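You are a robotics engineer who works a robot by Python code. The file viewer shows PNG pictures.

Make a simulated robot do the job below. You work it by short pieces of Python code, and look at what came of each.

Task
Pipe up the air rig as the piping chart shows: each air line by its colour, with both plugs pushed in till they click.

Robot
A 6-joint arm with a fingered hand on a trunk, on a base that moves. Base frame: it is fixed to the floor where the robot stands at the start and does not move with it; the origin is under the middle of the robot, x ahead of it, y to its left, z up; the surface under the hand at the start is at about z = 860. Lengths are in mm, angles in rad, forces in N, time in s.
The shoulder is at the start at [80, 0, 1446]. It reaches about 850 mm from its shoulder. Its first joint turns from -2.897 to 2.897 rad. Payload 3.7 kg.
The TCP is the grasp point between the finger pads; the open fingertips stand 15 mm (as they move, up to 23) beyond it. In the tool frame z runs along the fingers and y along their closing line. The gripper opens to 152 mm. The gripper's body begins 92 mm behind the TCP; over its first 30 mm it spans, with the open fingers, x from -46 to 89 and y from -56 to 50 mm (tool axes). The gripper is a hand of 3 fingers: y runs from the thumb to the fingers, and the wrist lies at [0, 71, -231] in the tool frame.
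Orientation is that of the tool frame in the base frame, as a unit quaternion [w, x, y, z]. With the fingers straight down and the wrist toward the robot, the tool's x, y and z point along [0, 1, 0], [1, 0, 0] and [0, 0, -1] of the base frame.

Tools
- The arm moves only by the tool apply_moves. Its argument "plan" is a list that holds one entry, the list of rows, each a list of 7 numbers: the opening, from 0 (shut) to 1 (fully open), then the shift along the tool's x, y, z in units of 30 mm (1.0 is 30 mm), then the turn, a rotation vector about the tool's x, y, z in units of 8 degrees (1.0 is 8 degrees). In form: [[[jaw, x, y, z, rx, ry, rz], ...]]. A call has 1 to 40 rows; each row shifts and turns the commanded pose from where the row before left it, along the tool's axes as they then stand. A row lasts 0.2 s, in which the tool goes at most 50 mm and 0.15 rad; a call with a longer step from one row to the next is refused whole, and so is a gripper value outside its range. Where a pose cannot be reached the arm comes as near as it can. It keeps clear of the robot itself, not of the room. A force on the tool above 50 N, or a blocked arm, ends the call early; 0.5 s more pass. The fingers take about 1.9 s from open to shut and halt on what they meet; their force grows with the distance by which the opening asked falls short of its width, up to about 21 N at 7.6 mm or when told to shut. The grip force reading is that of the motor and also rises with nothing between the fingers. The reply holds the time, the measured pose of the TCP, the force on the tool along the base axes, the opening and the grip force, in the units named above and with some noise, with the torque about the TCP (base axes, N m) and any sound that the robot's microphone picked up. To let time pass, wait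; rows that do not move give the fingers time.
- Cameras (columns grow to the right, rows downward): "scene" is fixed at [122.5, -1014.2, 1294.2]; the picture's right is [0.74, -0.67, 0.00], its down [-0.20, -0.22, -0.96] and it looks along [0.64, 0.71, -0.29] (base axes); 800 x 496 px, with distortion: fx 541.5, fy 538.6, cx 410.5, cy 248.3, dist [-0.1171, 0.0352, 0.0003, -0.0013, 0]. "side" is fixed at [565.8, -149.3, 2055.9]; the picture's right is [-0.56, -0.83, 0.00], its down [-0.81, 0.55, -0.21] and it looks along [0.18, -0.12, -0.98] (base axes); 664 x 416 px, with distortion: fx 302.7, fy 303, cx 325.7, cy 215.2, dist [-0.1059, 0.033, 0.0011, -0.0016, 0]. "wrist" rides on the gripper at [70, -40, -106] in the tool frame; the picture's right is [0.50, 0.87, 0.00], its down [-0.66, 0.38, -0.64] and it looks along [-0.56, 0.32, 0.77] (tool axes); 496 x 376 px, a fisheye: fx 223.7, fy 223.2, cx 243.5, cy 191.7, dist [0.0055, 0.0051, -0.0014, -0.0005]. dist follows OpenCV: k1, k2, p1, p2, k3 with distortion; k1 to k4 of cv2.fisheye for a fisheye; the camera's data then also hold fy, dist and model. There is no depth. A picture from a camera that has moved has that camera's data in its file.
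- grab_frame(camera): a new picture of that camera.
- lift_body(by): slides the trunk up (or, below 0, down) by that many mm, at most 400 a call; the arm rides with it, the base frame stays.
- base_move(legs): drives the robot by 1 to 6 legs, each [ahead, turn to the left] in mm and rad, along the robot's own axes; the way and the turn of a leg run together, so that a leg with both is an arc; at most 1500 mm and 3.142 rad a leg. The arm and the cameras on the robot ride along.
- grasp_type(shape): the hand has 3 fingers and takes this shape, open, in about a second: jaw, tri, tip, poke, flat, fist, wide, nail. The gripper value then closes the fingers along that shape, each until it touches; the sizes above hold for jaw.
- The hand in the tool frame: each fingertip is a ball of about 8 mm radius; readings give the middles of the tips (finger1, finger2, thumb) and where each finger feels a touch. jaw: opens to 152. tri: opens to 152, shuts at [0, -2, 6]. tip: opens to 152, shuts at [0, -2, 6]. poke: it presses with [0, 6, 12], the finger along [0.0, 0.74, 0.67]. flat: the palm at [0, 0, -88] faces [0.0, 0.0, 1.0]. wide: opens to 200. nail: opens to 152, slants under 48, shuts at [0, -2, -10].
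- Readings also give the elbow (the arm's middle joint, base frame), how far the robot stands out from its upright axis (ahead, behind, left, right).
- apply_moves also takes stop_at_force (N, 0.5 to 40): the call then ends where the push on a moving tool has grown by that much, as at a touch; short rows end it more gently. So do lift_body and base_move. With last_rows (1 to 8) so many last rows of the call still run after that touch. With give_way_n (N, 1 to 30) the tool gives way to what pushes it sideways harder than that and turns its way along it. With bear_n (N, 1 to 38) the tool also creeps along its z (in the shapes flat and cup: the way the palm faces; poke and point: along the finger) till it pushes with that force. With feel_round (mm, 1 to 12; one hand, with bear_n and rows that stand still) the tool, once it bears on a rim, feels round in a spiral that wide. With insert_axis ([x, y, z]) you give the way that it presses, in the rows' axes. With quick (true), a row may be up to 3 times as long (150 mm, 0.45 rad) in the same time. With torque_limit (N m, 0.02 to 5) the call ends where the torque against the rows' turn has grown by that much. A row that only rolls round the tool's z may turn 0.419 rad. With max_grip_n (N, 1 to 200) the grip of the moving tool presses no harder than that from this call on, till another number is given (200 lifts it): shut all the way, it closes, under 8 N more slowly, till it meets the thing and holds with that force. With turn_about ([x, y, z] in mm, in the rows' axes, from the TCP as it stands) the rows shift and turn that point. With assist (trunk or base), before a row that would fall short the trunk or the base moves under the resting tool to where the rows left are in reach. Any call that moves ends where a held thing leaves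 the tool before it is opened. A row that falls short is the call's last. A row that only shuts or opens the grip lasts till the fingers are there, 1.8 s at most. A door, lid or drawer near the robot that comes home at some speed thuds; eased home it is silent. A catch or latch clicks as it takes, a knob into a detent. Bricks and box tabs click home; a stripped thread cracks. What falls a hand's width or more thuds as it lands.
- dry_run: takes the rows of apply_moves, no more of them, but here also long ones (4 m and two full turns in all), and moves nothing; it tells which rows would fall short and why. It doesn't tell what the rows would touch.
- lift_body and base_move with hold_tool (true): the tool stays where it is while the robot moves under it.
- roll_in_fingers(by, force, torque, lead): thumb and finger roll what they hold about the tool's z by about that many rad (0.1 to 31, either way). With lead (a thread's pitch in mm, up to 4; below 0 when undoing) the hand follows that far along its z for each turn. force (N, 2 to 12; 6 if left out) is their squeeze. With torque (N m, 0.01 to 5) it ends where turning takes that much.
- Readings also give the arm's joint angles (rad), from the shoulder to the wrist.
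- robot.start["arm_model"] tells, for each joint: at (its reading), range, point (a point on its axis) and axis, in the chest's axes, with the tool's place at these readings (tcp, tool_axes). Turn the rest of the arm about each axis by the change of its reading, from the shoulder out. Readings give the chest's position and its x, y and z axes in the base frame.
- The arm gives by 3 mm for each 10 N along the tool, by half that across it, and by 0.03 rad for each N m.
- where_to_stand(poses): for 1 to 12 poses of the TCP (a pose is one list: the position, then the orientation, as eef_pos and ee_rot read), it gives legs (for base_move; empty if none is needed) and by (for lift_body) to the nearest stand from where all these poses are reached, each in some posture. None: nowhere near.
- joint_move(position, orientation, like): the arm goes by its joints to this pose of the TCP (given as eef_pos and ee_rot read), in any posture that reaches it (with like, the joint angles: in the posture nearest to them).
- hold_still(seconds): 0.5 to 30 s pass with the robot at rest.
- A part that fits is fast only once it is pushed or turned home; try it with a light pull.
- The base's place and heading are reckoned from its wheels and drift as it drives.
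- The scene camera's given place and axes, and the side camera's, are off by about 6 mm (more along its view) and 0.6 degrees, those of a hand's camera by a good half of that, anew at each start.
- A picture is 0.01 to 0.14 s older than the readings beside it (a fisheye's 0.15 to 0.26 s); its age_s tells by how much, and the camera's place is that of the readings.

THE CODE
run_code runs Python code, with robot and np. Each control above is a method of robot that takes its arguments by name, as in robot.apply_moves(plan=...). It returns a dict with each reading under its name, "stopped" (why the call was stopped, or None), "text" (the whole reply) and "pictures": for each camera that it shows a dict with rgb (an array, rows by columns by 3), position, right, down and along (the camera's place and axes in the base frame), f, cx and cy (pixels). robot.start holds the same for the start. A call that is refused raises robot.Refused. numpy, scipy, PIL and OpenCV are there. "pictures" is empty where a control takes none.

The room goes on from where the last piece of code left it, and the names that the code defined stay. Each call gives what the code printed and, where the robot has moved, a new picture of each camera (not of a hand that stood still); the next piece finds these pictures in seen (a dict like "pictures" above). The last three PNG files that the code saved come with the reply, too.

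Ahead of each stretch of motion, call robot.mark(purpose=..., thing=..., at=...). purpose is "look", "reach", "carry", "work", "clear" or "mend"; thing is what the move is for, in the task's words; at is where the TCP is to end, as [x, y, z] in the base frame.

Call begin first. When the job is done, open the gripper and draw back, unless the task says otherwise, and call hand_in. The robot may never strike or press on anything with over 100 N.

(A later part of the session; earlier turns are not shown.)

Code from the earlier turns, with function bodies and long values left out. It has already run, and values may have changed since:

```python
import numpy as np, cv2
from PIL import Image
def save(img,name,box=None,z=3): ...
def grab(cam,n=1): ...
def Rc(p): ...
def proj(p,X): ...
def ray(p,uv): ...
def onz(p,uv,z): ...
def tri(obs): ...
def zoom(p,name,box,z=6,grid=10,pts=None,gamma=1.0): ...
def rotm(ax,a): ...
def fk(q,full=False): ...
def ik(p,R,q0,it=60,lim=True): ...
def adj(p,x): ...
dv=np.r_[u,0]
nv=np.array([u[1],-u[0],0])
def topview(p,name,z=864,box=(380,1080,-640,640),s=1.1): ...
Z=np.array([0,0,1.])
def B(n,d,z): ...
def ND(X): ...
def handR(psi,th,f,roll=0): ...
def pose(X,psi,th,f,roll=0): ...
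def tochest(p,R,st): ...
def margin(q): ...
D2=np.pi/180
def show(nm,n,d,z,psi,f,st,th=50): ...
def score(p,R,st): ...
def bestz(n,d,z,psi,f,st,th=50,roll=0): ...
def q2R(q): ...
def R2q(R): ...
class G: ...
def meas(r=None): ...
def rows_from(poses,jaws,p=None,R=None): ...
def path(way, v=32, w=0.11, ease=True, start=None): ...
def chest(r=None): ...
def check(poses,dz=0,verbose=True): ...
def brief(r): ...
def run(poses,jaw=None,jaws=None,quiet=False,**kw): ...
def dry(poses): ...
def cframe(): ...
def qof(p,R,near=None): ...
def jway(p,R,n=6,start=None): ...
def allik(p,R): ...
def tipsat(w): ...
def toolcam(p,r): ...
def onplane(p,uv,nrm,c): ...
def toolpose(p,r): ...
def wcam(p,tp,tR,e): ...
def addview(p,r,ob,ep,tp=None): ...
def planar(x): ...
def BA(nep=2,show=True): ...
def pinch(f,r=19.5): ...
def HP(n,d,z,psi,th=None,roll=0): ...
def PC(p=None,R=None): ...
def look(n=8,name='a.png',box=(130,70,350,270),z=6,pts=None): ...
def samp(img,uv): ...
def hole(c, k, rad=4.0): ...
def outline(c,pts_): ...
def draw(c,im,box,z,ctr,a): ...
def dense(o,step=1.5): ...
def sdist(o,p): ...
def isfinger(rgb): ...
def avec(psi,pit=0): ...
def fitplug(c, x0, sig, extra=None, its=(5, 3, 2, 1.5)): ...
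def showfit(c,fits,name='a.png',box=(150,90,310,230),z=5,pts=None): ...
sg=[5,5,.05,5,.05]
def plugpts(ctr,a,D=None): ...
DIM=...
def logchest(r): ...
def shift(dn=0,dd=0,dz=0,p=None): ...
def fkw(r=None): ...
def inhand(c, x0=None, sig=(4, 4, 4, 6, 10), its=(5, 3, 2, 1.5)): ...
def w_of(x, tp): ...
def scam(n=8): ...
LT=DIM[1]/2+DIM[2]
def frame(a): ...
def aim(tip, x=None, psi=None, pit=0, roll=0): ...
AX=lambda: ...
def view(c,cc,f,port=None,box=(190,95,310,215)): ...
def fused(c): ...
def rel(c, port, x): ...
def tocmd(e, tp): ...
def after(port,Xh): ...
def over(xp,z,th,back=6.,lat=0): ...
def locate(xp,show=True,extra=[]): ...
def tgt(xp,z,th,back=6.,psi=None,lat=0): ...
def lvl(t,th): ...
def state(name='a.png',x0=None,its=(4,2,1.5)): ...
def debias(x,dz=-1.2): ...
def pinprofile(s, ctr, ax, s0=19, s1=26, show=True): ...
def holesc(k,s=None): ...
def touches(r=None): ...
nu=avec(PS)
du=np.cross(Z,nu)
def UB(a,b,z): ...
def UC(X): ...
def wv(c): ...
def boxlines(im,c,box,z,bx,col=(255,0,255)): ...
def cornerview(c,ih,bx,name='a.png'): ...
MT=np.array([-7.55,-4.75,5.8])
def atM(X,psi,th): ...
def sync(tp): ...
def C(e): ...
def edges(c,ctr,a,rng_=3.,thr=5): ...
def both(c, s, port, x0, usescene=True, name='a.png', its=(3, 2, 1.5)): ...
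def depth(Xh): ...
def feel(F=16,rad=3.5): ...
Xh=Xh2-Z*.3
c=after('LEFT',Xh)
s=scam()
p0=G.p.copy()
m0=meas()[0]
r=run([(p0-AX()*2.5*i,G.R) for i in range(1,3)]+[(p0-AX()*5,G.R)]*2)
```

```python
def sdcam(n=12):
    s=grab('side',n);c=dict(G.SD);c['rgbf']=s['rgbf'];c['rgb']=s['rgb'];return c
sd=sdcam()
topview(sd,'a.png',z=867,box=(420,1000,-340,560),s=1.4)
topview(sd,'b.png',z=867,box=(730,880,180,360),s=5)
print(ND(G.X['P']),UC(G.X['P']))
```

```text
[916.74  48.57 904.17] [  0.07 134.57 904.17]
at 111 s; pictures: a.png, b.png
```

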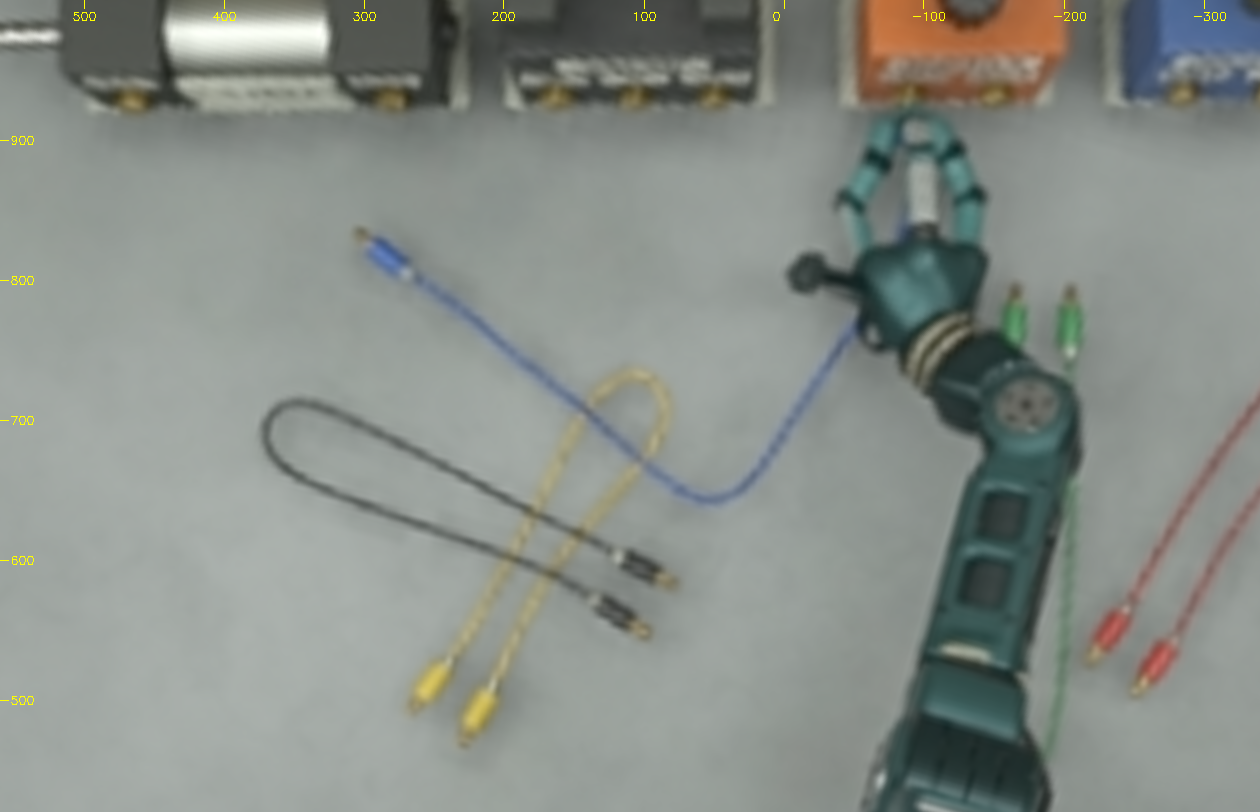

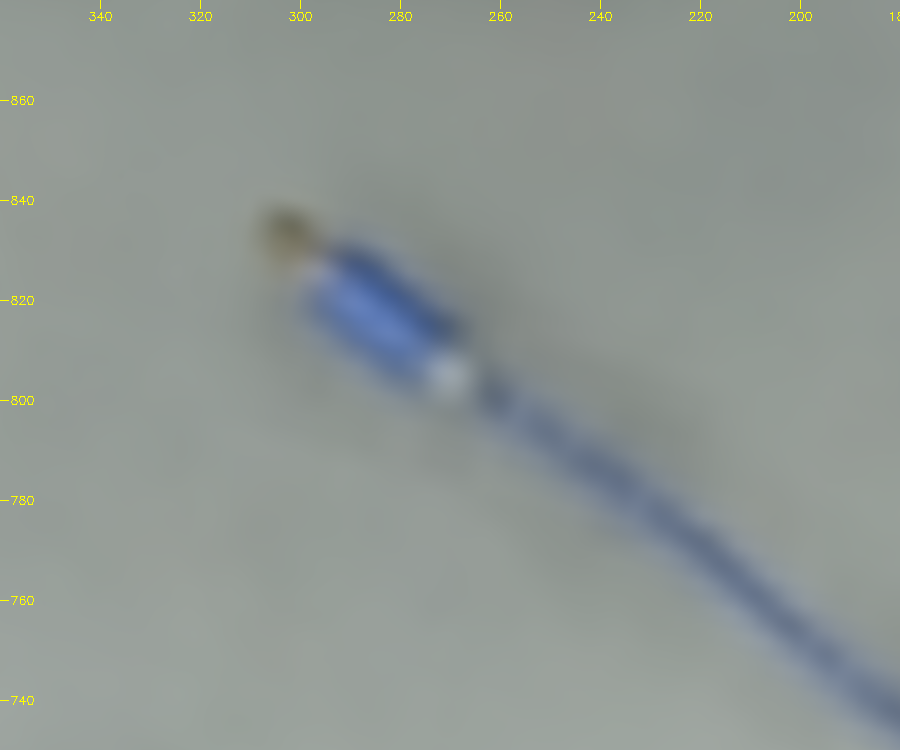

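```python
print(G.we)
rs=[robot.grab_frame(camera='wrist') for i in range(6)]
print(rs[0].keys())
for r in rs:print(r.get('eef_pos'),r.get('t'),r['pictures']['wrist']['position'],r.get('joint angles'))
xp=np.array([817.5,283.5,G.zp,49,0])
ref=ND(PC(*meas()));print(ref)
zt=G.R[:,2];print('theta',np.degrees(np.arccos(-zt[2])),'psi',np.degrees(np.arctan2(zt@dv,zt@nv)))
way=[(G.p+B(-10,0,20),G.R),HP(845,-62,968,6,66),HP(806,170,952,36,43),tgt(xp,905,35,9),tgt(xp,881,35,7)]
P=path(way);print(len(P));check(P);
for nm,e in (('port35',HP(880,48.6,906,0,35)),('port70',HP(896,48.6,897,0,72))):print(nm);check([e])
```

```text
[ 2.82 -0.09  1.02 -0.   -0.   -0.  ]
dict_keys(['stopped', 'text', 'taken', 'pictures'])
None None [ 753.8 -267.5  969. ] None
None None [ 753.8 -267.5  969. ] None
None None [ 753.8 -267.5  969. ] None
None None [ 753.8 -267.5  969. ] None
None None [ 753.8 -267.5  969. ] None
None None [ 753.8 -267.5  969. ] None
[900.69 -84.95 899.34]
theta 78.62220047699 psi 2.0352870568033654
18
rows 18 min margin 0.31 min elbow z 1105.0 max dq 0.28 end [  -0.61    0.68    0.64    0.63   -1.41    0.33    0.6  1201.33]
port35
rows 1 min margin 0.61 min elbow z 1142.0 max dq 0 end [  -0.24    0.38    1.26    0.58   -1.4     0.93    0.61 1141.88]
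port70
rows 1 min margin 1.14 min elbow z 1113.0 max dq 0 end [  -0.27    0.14    1.18    0.93   -0.63    0.19    1.14 1112.76]
at 111 s; pictures: none, as the robot has not moved
```

```python
robot.mark(purpose='clear',thing='blue plug in SUPPLY LEFT',at=list(map(float,way[0][0])))
P=path(way)
r=run([(G.p,G.R)]+P[:4],jaw=25,quiet=True);brief(r)
robot.mark(purpose='reach',thing='second blue plug',at=list(map(float,way[-1][0])))
r=run(P[4:],jaw=25)
xp,tp,cw=locate(xp)
```

```text
t 114.2 stop None ND [845.71 -65.3  980.3 ] err [ 0.73 -0.77  1.49] 0.007 F [-0.7   0.19 -1.5 ] w 24.8 0.2 tips [[18.6, 10.2, 6.1], [-17.7, 10.1, 6.4], [-0.1, -19.5, 5.7]] q [0.152, 0.037, 0.0, 1.663, 0.857, -1.332, 0.232] chest z 1446.6
   > joints allow a turn about the tool's z of: [2.094, -3.665]
t 117.3 stop None ND [816.36 280.99 892.7 ] err [ 0.47 -0.66  1.19] 0.007 F [-0.31  0.63 -0.1 ] w 24.8 0.0 tips [[18.6, 10.2, 6.1], [-17.7, 10.1, 6.4], [-0.1, -19.5, 5.7]] q [-0.606, 0.703, 0.0, 0.586, 0.632, -1.4, 0.318] chest z 1446.6
   > joints allow a turn about the tool's z of: [2.269, -3.665]
plug [815.74 283.85 866.93  51.07  -0.  ] inliers 79 from pinch: ahead 5.6 left 1.9 up -14.6
at 117 s; pictures: scene, wrist, side, a.png
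```

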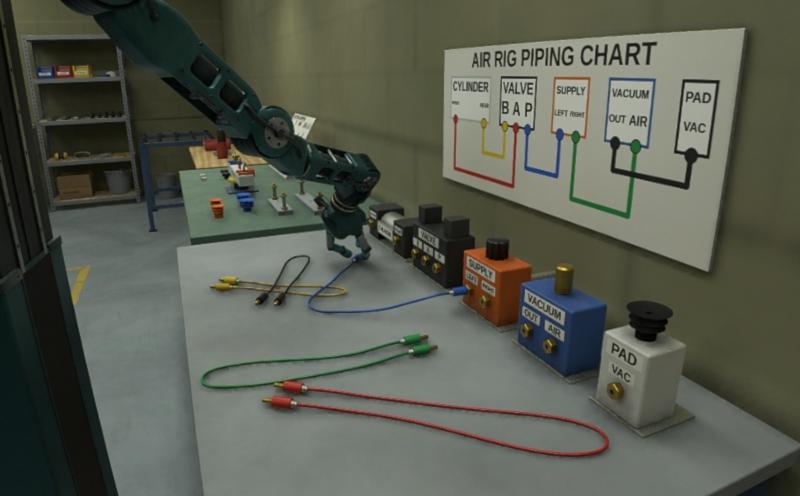

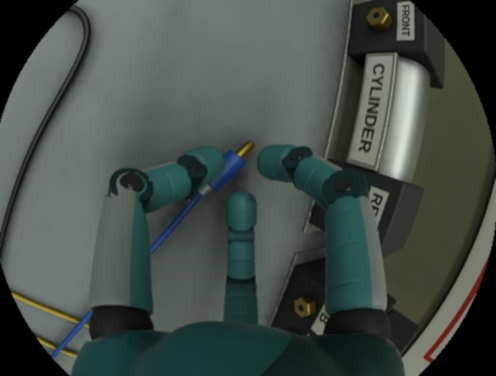

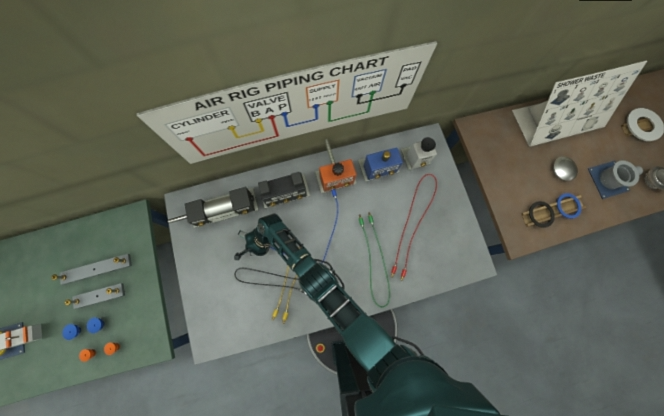

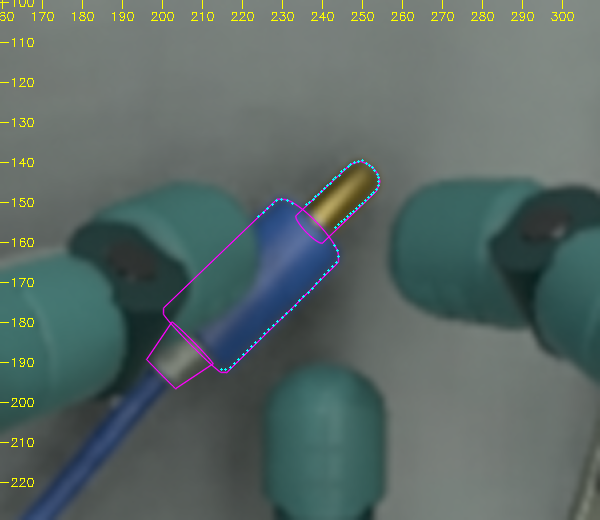

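```python
sync(tp)
e=C(tgt(xp,870,35,7.5))
robot.mark(purpose='reach',thing='second blue plug',at=list(map(float,e[0])))
P=path([C(tgt(xp,877,35,7.5)),e],v=5)
r=run(P,jaw=25,stop_at_force=4)
print('ref',ND(PC(*fkw())),ND(PC(*meas())))
c=look(name=None);tp=fused(c);a=avec(xp[3]*D2);v=B(*xp[:3])-PC(*tp);print('ahead %.1f left %.1f up %.1f'%(v@a,v@np.cross(Z,a),v[2]))
xq,tp,cw=locate(xp)
```

```text
t 118.8 stop None ND [817.12 280.6  882.  ] err [ 4.12 -0.88  1.98] 0.011 F [0.03 0.54 0.6 ] w 24.8 0.1 tips [[18.6, 10.2, 6.1], [-17.7, 10.1, 6.4], [-0.1, -19.5, 5.7]] q [-0.6, 0.777, 0.0, 0.384, 0.644, -1.316, 0.206] chest z 1446.6
   > joints allow a turn about the tool's z of: [2.269, -3.491]
ref [813.34 277.9  871.33] [814.2 277.1 871.5]
ahead 6.2 left 1.6 up -4.1
plug [819.65 284.85 866.93  51.46   0.  ] inliers 60 from pinch: ahead 9.4 left -0.9 up -4.1
at 119 s; pictures: scene, wrist, side, a.png
```

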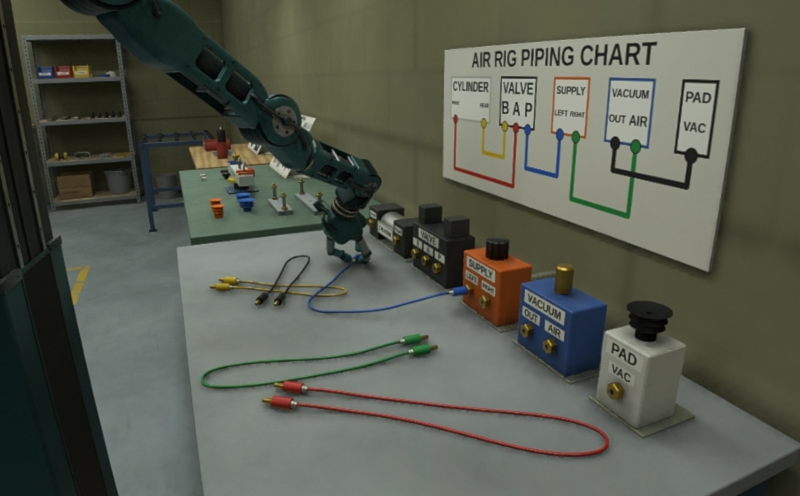

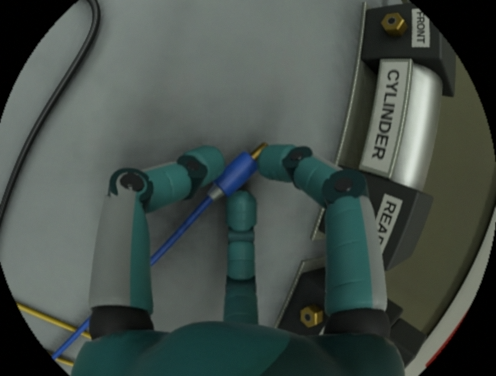

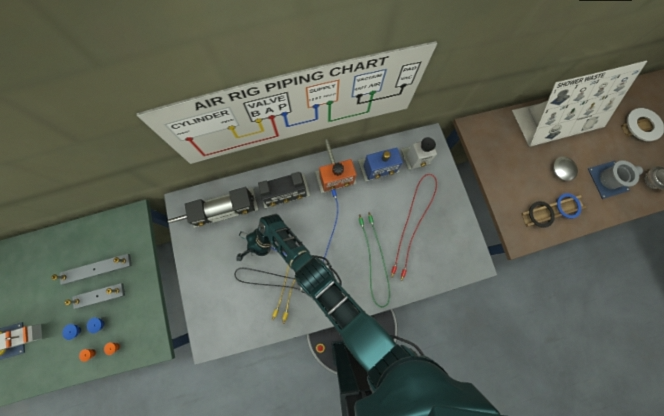

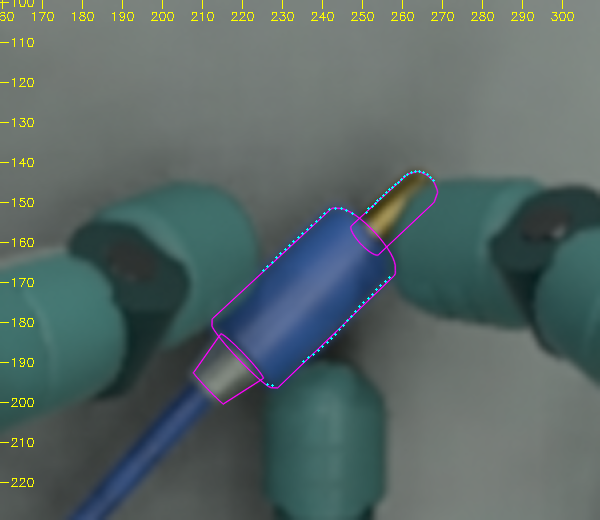

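```python
f=fitplug(cw,xq,np.array([8,8,8,5,.05]),its=(2,1.5));print(f[0],f[2]);a=avec(f[0][3]*D2);v=B(*f[0][:3])-PC(*tp);print('ahead %.1f left %.1f up %.1f'%(v@a,v@np.cross(Z,a),v[2]))
for k in('FRONT','B'):
    uv,o,s=hole(cw,k,9);print(k,uv,o,s,proj(cw,G.X[k]))
print(G.r['text'])
print('cmd',ND(G.p),'fk',ND(fkw()[0]),'meas',ND(meas()[0]),'cam',ND(toolpose(cw['raw'],G.r)[0]))
zoom(cw,'a.png',(280,0,440,376),2.5,pts=proj(cw,np.array([G.X['FRONT'],G.X['B'],G.X['REAR']])));
```

```text
[819.83 284.93 866.83  51.54   0.  ] [0.8  0.2  1.13 0.54 0.05]
ahead 9.6 left -1.0 up -4.2
FRONT [391.11  20.34] (np.float64(3.0), np.float64(0.75)) 157.63206 [[390.29  22.79]]
B [307.22 316.9 ] (np.float64(1.0), np.float64(0.5)) 145.3385 [[306.54 317.28]]
t: 118.8
eef_pos: [863.9, 10.0, 882.0]
ee_rot: [-0.009, 0.816, 0.495, 0.3]
force: [0.2, 0.5, 0.6]
wrist_torque: [-0.03, 0.0, 0.03]
grip_width: 24.8
grip_force: 0.1
shape: jaw
fingertips: [[18.6, 10.2, 6.1], [-17.7, 10.1, 6.4], [-0.1, -19.5, 5.7]]
joint angles: [-0.6, 0.777, 0.0, 0.384, 0.644, -1.316, 0.206]
elbow: [587.0, -127.9, 1226.4]
joints allow a turn about the tool's z of: [2.269, -3.491]
trunk travel left (down, up): [-806.0, 34.0]
robot x, y, heading: [253.0, -123.9, -0.465]
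stands out: [540.0, 268.0, 434.0, 304.0]
chest position: [251.5, -127.3, 1446.6]
chest axes: [[0.8933, -0.4494, 0.0], [0.4494, 0.8933, 0.0], [0.0, 0.0, 1.0]]
cmd [813.   281.49 880.02] fk [816.23 281.42 881.84] meas [817.12 280.6  882.  ] cam [815.74 281.73 881.28]
at 119 s; pictures: a.png
```

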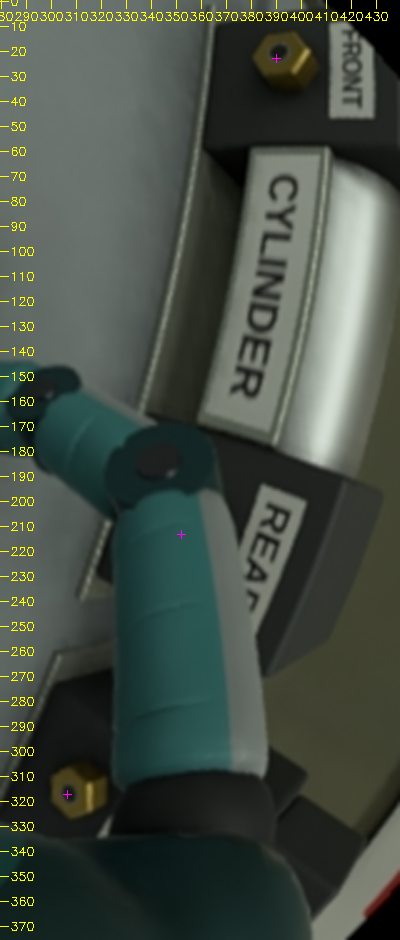

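```python
a=avec(51.4*D2);l=np.cross(Z,a);p1=G.p+a*1.5-l*.8-Z*1.0;p2=p1-Z*.8
r=run([(p1,G.R),(p2,G.R)]+[(p2,G.R)]*5,jaws=[24/152]+[0]*6,max_grip_n=4)
c=look(name=None);tp=fused(c)
print('ref',ND(PC(*fkw())),ND(PC(*meas())),ND(PC(*toolpose(c['raw'],G.r))))
TH=35*D2
c,ih=state(x0=[8,0,-2.5,0,0]);G.bench=(c,ih)
xq,tp,cw=locate(xq,show=False)
```

```text
t 120.4 stop None ND [817.94 281.3  880.4 ] err [ 3.38 -0.86  2.18] 0.007 F [0.35 0.54 2.9 ] w 15.1 4.6 tips [[9.7, 6.2, 4.5], [-13.7, 7.9, 6.2], [0.1, -15.8, 6.6]] q [-0.599, 0.833, 0.0, 0.255, 0.658, -1.255, 0.159] chest z 1446.6
   > mean force: [0.2, 0.42, 2.4]
   > touch: [[7.8, 3.6, 11.5], [-11.7, 2.0, 7.1], [-4.2, -10.7, 6.2]]
   > joints allow a turn about the tool's z of: [2.443, 0.0]
ref [815.52 278.31 870.55] [815.06 277.8  869.89] [814.27 278.13 869.5 ]
pinch ref [814.89 278.22 870.02] tips [array([16.55, -0.52, 13.42]), array([  1.62, -13.69,   0.89]), array([ 1.93, 13.73,  0.62])]
in hand [ 7.17 -0.02 -1.56  0.35 -0.26] +- [0.35 0.4  0.66 0.98 1.67] tip [37.24  0.17 -1.7 ] mid [1.77 0.02 0.75]
plug [820.61 283.64 866.93  51.81   0.  ] inliers 51 from pinch: ahead 7.8 left -1.1 up -3.1
at 120 s; pictures: scene, wrist, side, a.png
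```

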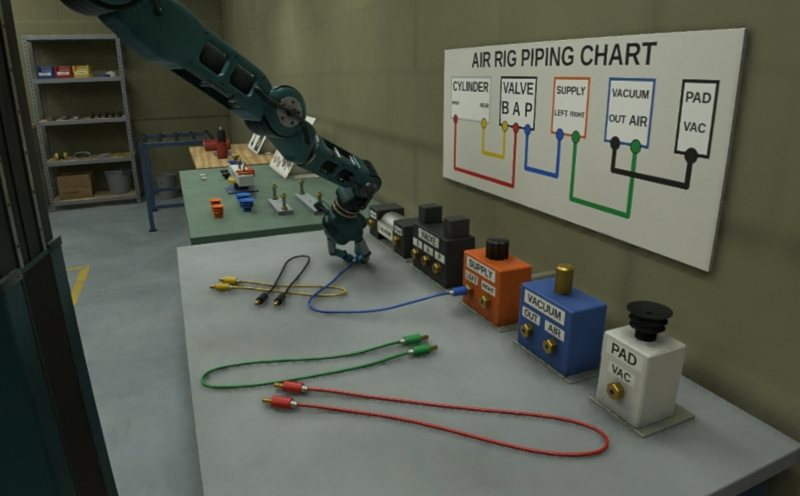

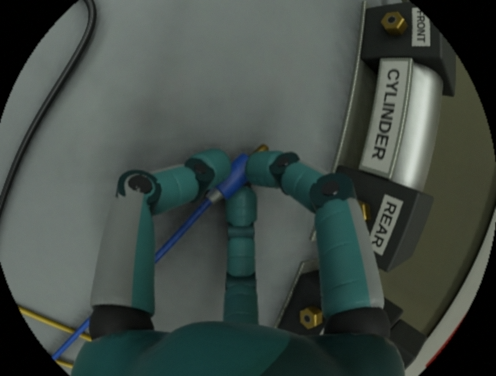

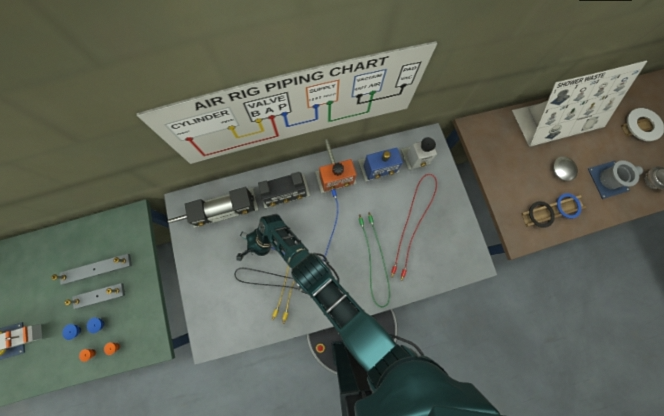

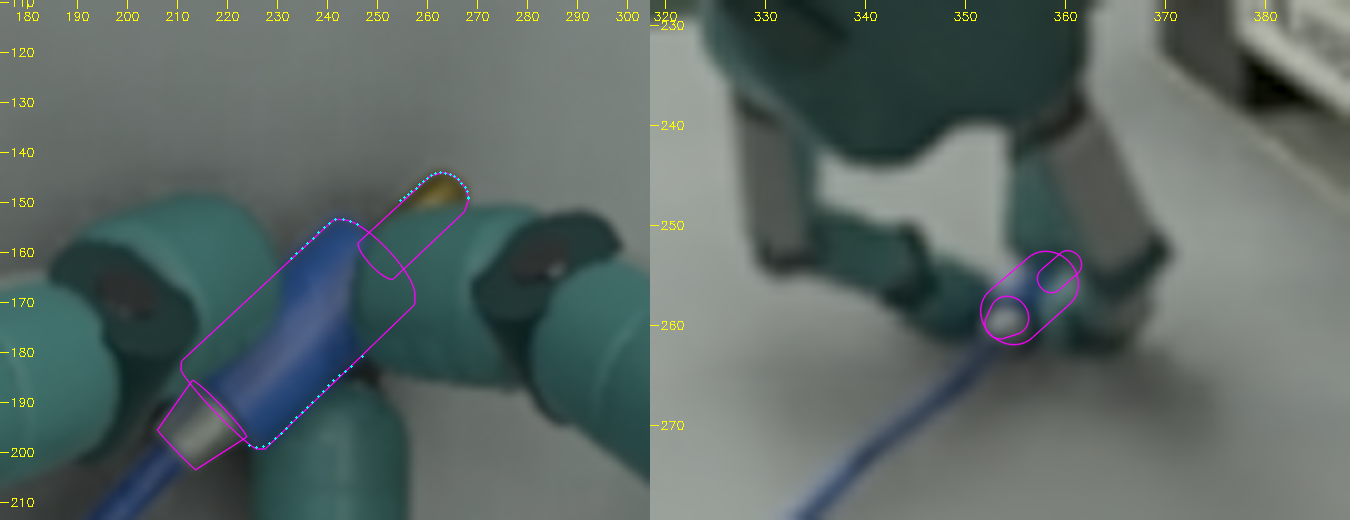

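```python
G.ih=np.array([7.8,-1.1,-3.1,.4,0.]);G.lat=-1.07
XP=G.X['P']
e=aim(XP-AX()*7);e1=aim(XP-AX()*26+Z*4+du*6,psi=3)
way=[(G.p+Z*16-a*3,G.R),HP(822,235,915,40,35),HP(838,115,921,14,35),e1,e]
P=path(way,v=24,w=.09);check(P);print(len(P))
robot.mark(purpose='carry',thing='second blue plug to VALVE P',at=list(map(float,e[0])))
r=run(P+[P[-1]])
c,ih=state(x0=G.ih)
```

```text
rows 15 min margin 0.43 min elbow z 1132.0 max dq 0.22 end [  -0.25    0.36    1.29    0.57   -1.41    0.94    0.6  1139.94]
15
t 123.8 stop None ND [880.44  48.87 919.3 ] err [ 4.02 -0.56  1.53] 0.008 F [-0.12  0.7   0.  ] w 14.2 3.6 tips [[9.6, 5.6, 5.7], [-13.7, 7.9, 6.2], [0.1, -15.8, 6.6]] q [-0.244, 0.375, 0.0, 1.281, 0.572, -1.419, 0.937] chest z 1446.1
   > touch: [[7.4, 3.9, 12.7], [-12.6, 2.0, 7.6], [-4.8, -11.4, 8.0]]
   > joints allow a turn about the tool's z of: [1.571, -4.189]
pinch ref [875.05  49.28 907.78] tips [array([16.92, -0.05, 12.21]), array([  1.62, -13.69,   0.89]), array([ 1.93, 13.73,  0.62])]
in hand [ 7.33 -0.19 -2.8  -0.47 -1.3 ] +- [0.39 0.41 0.69 1.   1.71] tip [37.39 -0.44 -3.48] mid [1.77 0.02 0.75]
at 124 s; pictures: scene, wrist, side, a.png
```

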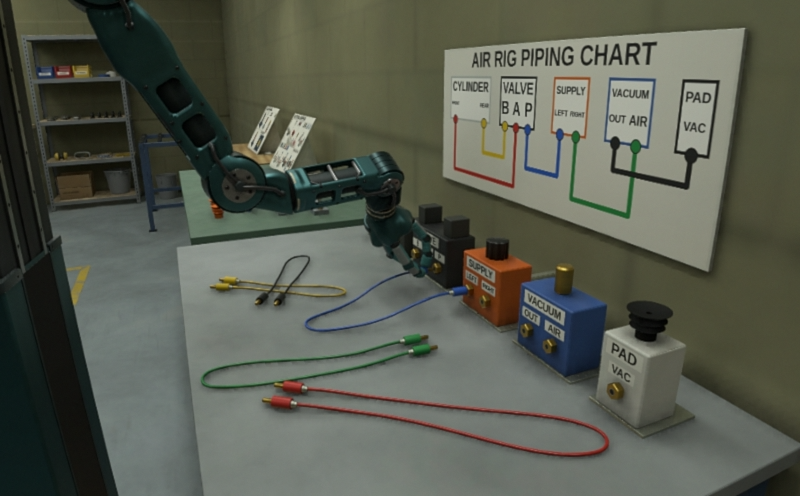

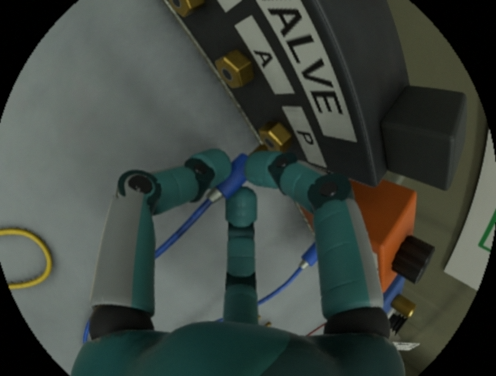

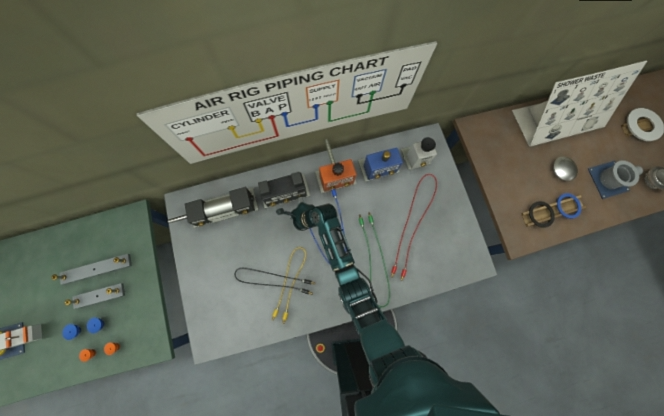

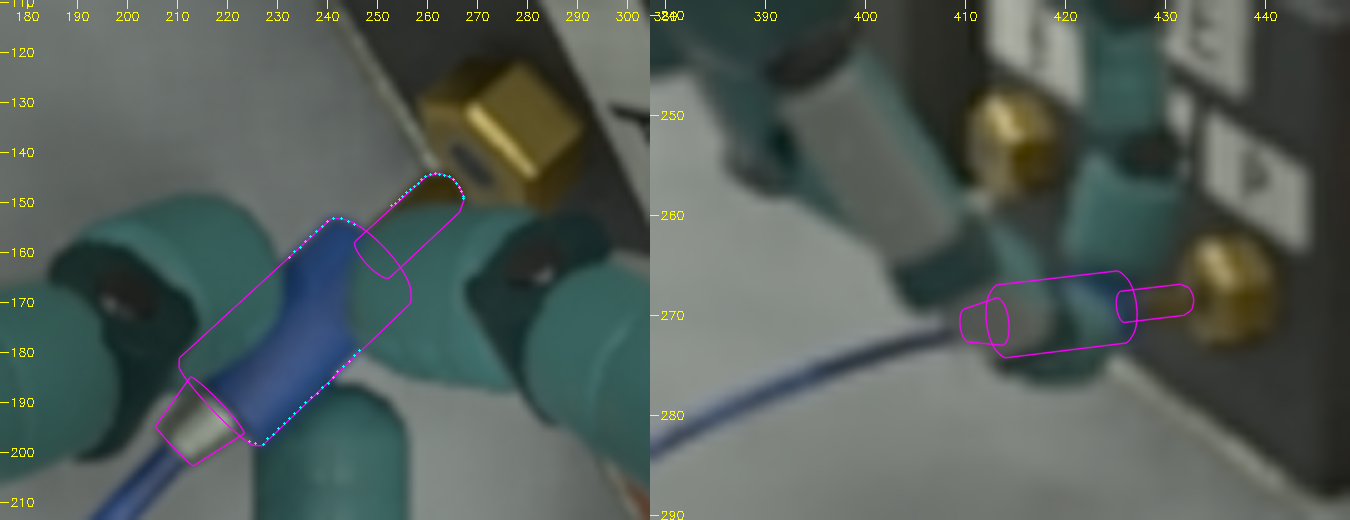

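```python
def inh2(c,x0,lat=None,its=(3,2,1.5),sig=(4,4,4,6,8.)):
    lat=G.lat if lat is None else lat
    cc=wcam(c['raw'],*HP(0,0,0,0),G.we);tips_=np.array([lvl(t,TH/D2) for t in c['rd']['fingertips']]);mid=tips_[1:].mean(0)
    def ex(y):
        a=ND(avec(y[3]*D2,y[4]*D2));v=y[:3]+a*(mid[0]-y[0])/a[0];return [(v[1]-mid[1]-lat)/.3]
    return cc,fitplug(cc,x0,np.array(sig),ex,its),tips_
def gap(port,x0=None,n=12,box=(236,112,296,172),sw=22):
    c=look(n,name=None);s=scam(n);tp=fused(c);cw=wcam(c['raw'],*tp,G.we);X=G.X[port]
    uv,o,sc_=hole(cw,port,6);Xh=onz(cw,uv,X[2])
    cc,f,tips_=inh2(c,G.ih if x0 is None else x0);ct,ax=w_of(f[0],tp);tip=ct+ax*LT
    print('hole',np.round(o,2),round(sc_),'Xh-map',UC(Xh)-UC(X),'\nih',f[0],f[2],'f1',tips_[0],'\ntip-hole',UC(tip)-UC(Xh),'yaw,pitch',np.round([np.degrees(np.arctan2(ax@du,ax@nu)),np.degrees(np.arcsin(ax[2]))],1),
      'z of 3 readings',np.round([fkw()[0][2],meas()[0][2],2*c['tp'][0][2]-meas()[0][2]],1))
    z=600/(box[3]-box[1]);a=zoom(cw,None,box,z,gamma=.6);b0=np.array(box);draw(cw,a,b0,z,ct,ax)
    t=np.linspace(0,2*np.pi,40);ring=lambda X_,r:X_+r*(np.outer(np.cos(t),du)+np.outer(np.sin(t),Z))
    cv2.polylines(a,[((proj(cw,ring(Xh,3.5))-b0[:2]+.5)*z*16).astype(np.int32)],True,(0,255,0),1,cv2.LINE_AA,4)
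    u=proj(s,X-AX()*8)[0].astype(int);b=np.array([u[0]-sw,u[1]-15,u[0]+sw,u[1]+15]);im=zoom(s,None,b,20,gamma=.55);i0=im.copy();draw(s,im,b,20,ct+X-Xh,ax)
    cv2.polylines(im,[((proj(s,ring(X,3.5))-b[:2]+.5)*20*16).astype(np.int32)],True,(0,255,0),1,cv2.LINE_AA,4)
    Image.fromarray(np.hstack([a[:600],im])).save('a.png');G.last=(c,s,cw,ct,ax,Xh,tp);G.i0=i0
    return f[0],Xh,tp
ih,Xh,tp=gap('P')
Image.fromarray(G.i0).save('b.png')
c,s,cw,ct,ax,Xh,tp=G.last
pinprofile(s,ct+G.X['P']-Xh,ax,17,24)
```

```text
hole [ 0.  -0.5] 80 Xh-map [-0.24  0.29  0.  ] 
ih [ 7.55 -0.95 -4.02  0.7   0.3 ] [0.33 0.27 0.47 0.91 1.62] f1 [16.92 -0.05 12.21] 
tip-hole [-3.86 -0.05 -0.49] yaw,pitch [ 0.5 -0.1] z of 3 readings [918.5 919.3 916.8]
lower edge -> centre -0.58 chroma centre 0.14
at 124 s; pictures: a.png, b.png
```

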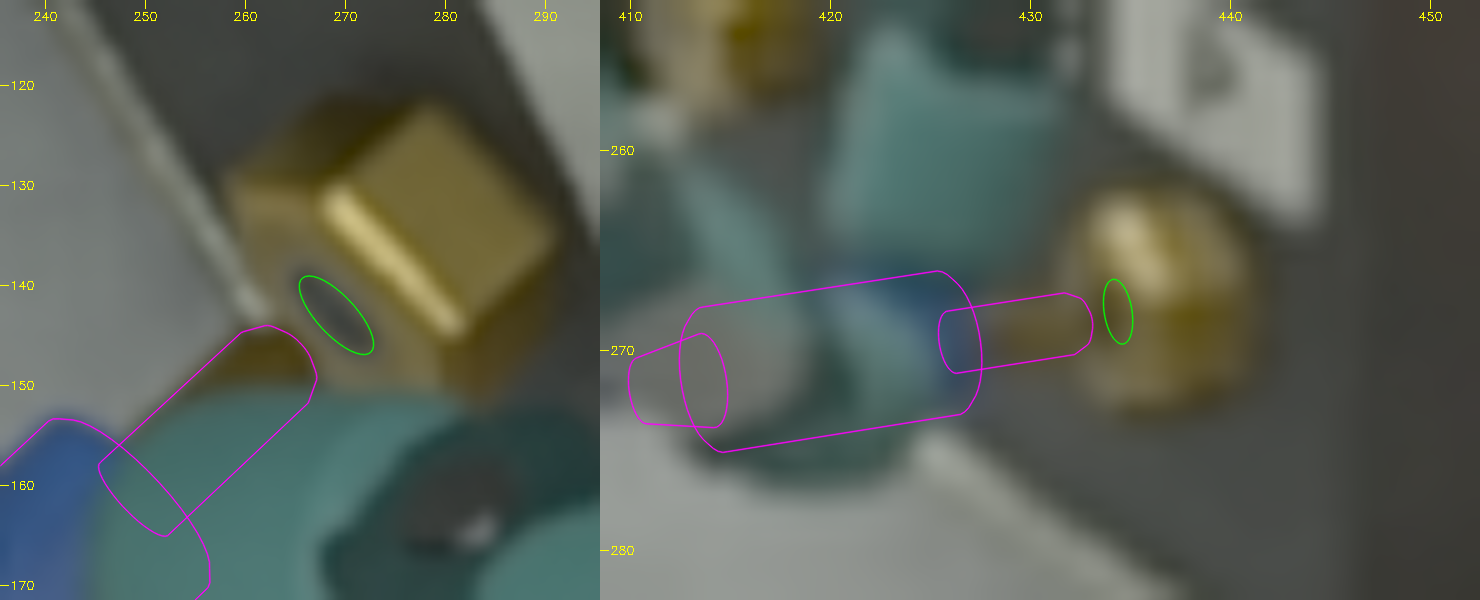

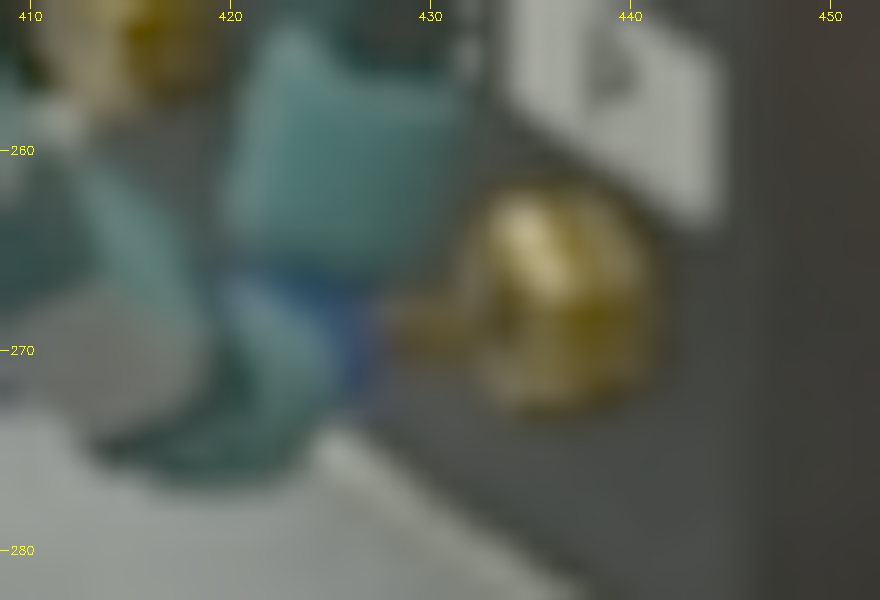

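```python
G.ih=ih;p0=G.p.copy()
robot.mark(purpose='work',thing='second blue plug into VALVE P',at=list(map(float,p0+AX()*8)))
S=[1,2,2.8,3.5,4.1,4.7,5.3,5.9,6.5,7.1,7.7]
r=run([(p0+AX()*s_+Z*min(.4,.2*s_),G.R) for s_ in S],stop_at_force=2)
ih2,Xh2,tp=gap('P');ct,ax=w_of(ih2,tp);print('tip - earlier hole',UC(ct+ax*LT)-UC(Xh))
```

```text
t 126.4 stop None ND [888.22  49.23 918.  ] err [ 4.1  -0.25 -0.17] 0.008 F [-1.11 -0.47 -0.5 ] w 14.1 4.3 tips [[9.6, 5.9, 5.3], [-13.7, 7.9, 6.2], [0.1, -15.8, 6.6]] q [-0.243, 0.401, 0.0, 1.243, 0.574, -1.407, 0.927] chest z 1446.1
   > touch: [[6.9, 3.4, 13.6], [-11.9, 2.7, 6.6], [-3.9, -11.7, 8.5]]
   > joints allow a turn about the tool's z of: [1.571, -4.189]
hole [1.75 0.  ] 94 Xh-map [0.01 1.75 0.  ] 
ih [ 7.49 -0.88 -4.09  2.    4.18] [0.31 0.27 0.47 1.06 1.88] f1 [16.81 -0.31 12.63] 
tip-hole [ 3.66 -0.42  2.11] yaw,pitch [1.8 3.9] z of 3 readings [919.9 918.  917.7]
tip - earlier hole [3.91 1.04 2.11]
at 126 s; pictures: scene, wrist, side, a.png
```

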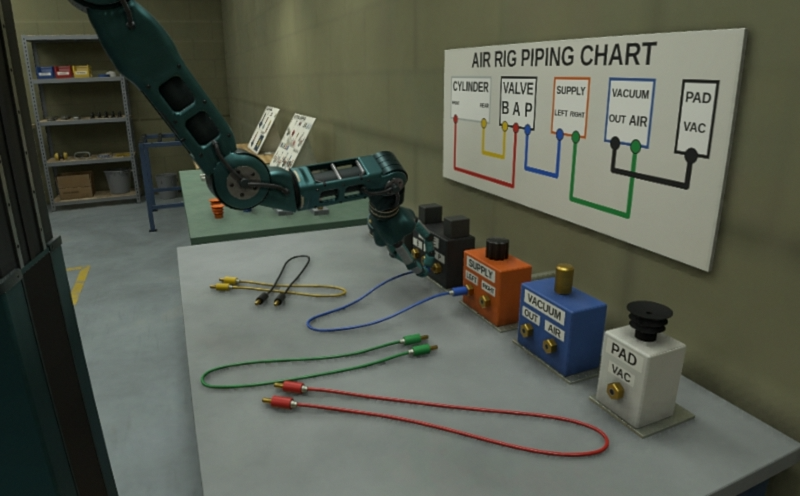

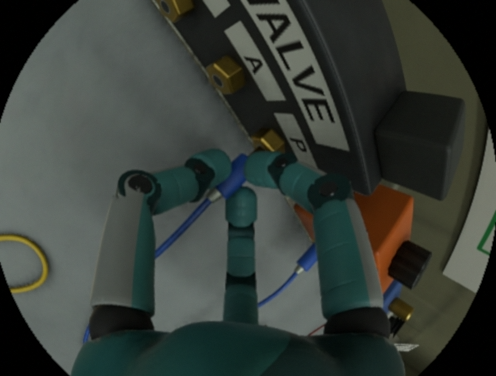

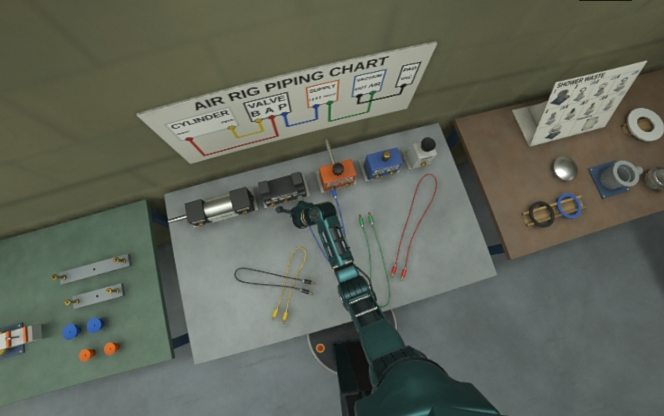

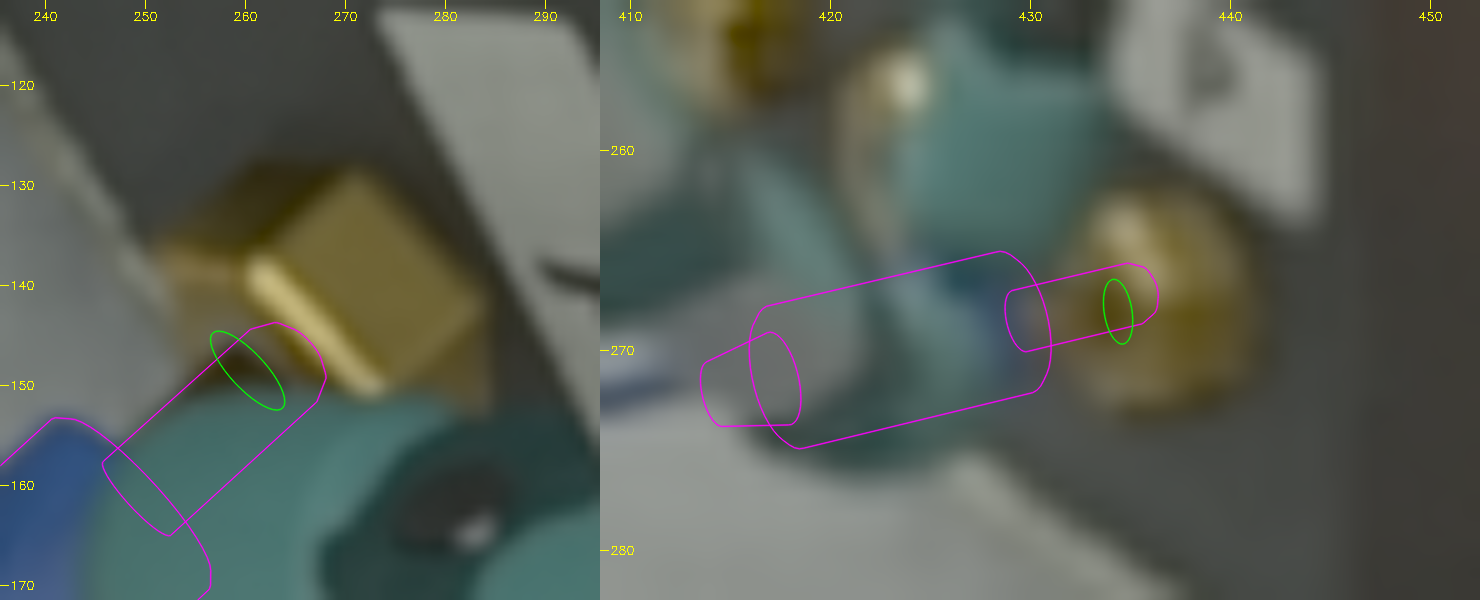

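```python
p0=G.p.copy()
r=run([(p0+AX()*s_,G.R) for s_ in np.arange(1,7.1,1)],stop_at_force=2.5)
print('depth if unshifted',depth(Xh))
c,ih2=state(x0=G.ih,its=(2,1.5))
```

```text
t 128.3 stop None ND [892.87  49.82 919.3 ] err [1.75 0.29 1.13] 0.008 F [-0.57 -1.14  0.7 ] w 12.5 2.8 tips [[7.1, 4.1, 4.9], [-12.1, 6.9, 4.7], [-0.3, -12.7, 5.3]] q [-0.244, 0.421, 0.0, 1.21, 0.574, -1.398, 0.922] chest z 1446.1
   > touch: [-, [-11.5, 1.0, 13.1], [-5.1, -10.0, 8.9]]
   > joints allow a turn about the tool's z of: [1.571, -4.189]
depth if unshifted [9.32 0.69 0.63]
pinch ref [888.14  50.37 908.55] tips [array([14.07, -0.  , 11.2 ]), array([  1.48, -12.03,   2.63]), array([ 2.17, 10.85,  2.37])]
in hand [ 7.5  -0.24 -4.71  2.17  6.41] +- [3.97 0.58 1.11 3.65 6.59] tip [37.35  0.89 -1.36] mid [ 1.83 -0.59  2.5 ]
at 128 s; pictures: scene, wrist, side, a.png
```

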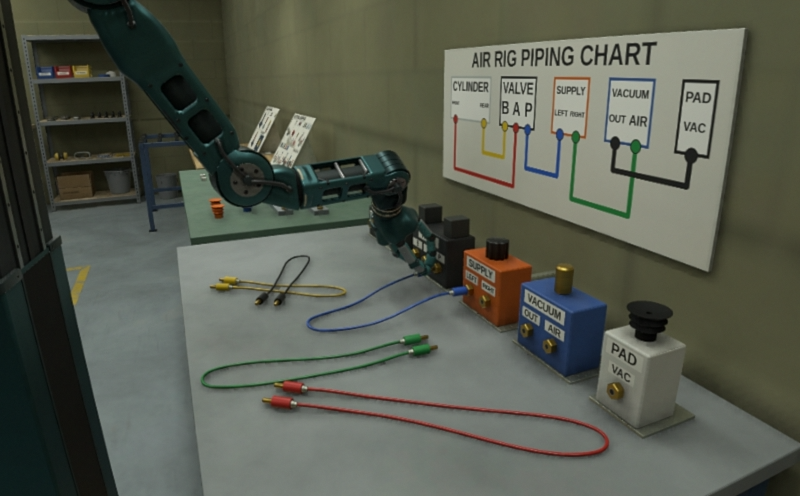

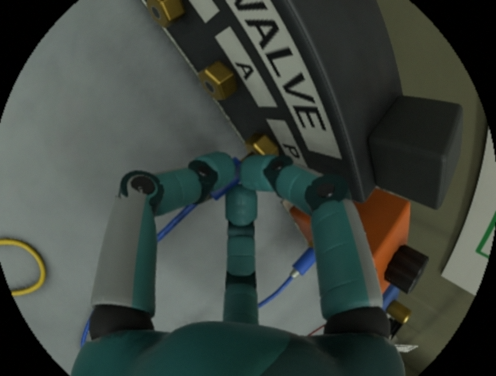

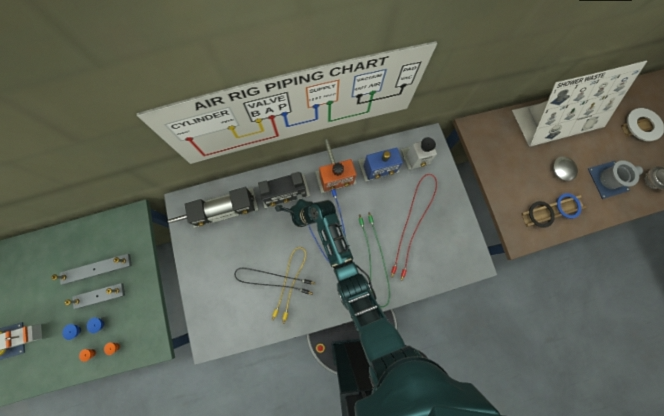

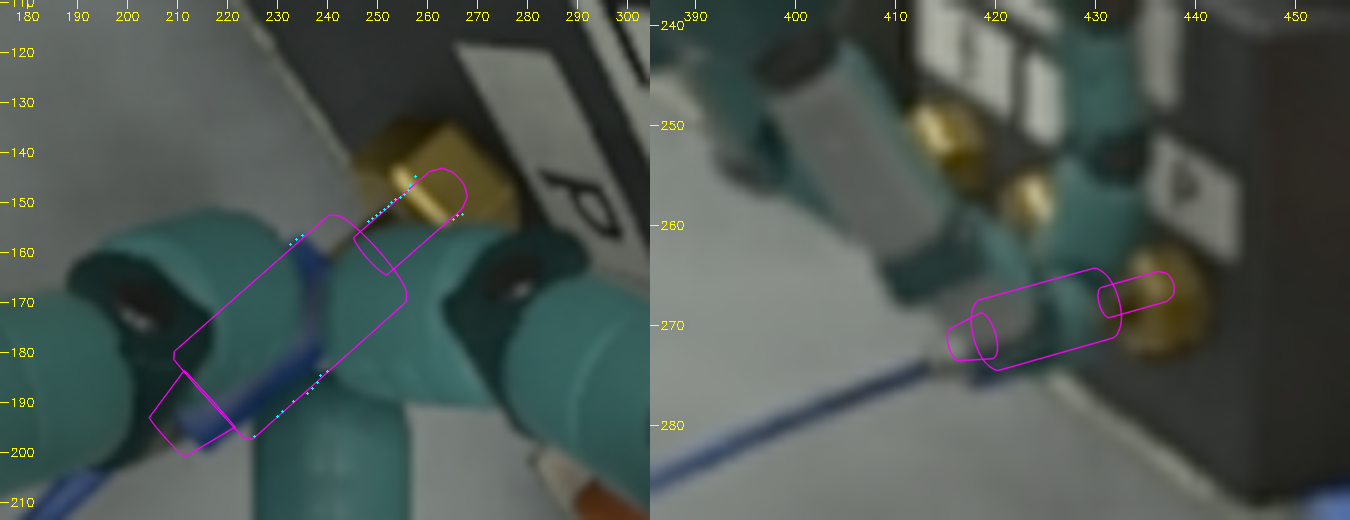

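```python
c=look(16,name=None);s=scam(16);tp=fused(c);cw=wcam(c['raw'],*tp,G.we)
a=zoom(cw,None,(185,125,285,225),7,gamma=.55);b=zoom(s,None,(405,255,445,285),23.34,gamma=.55)
Image.fromarray(np.hstack([a,b[:700]])).save('a.png')
print(touches())
r=robot.hold_still(seconds=.5);G.r=r;brief(r)
```

```text
[None, array([ 4.31, -6.62, -5.65]), array([ 1.94,  6.11, -2.18])]
t 128.8 stop None ND [892.9   49.72 919.4 ] err [1.78 0.2  1.23] 0.008 F [-1.58 -0.31  1.9 ] w 11.5 3.2 tips [[7.1, 4.1, 4.9], [-12.1, 6.9, 4.7], [-0.3, -12.7, 5.3]] q [-0.243, 0.421, 0.0, 1.211, 0.574, -1.398, 0.922] chest z 1446.1
   > mean force: [-1.68, -0.05, 0.87]
   > touch: [-, [-12.0, 0.8, 13.4], [-5.5, -9.9, 9.5]]
at 129 s; pictures: scene, wrist, side, a.png
```

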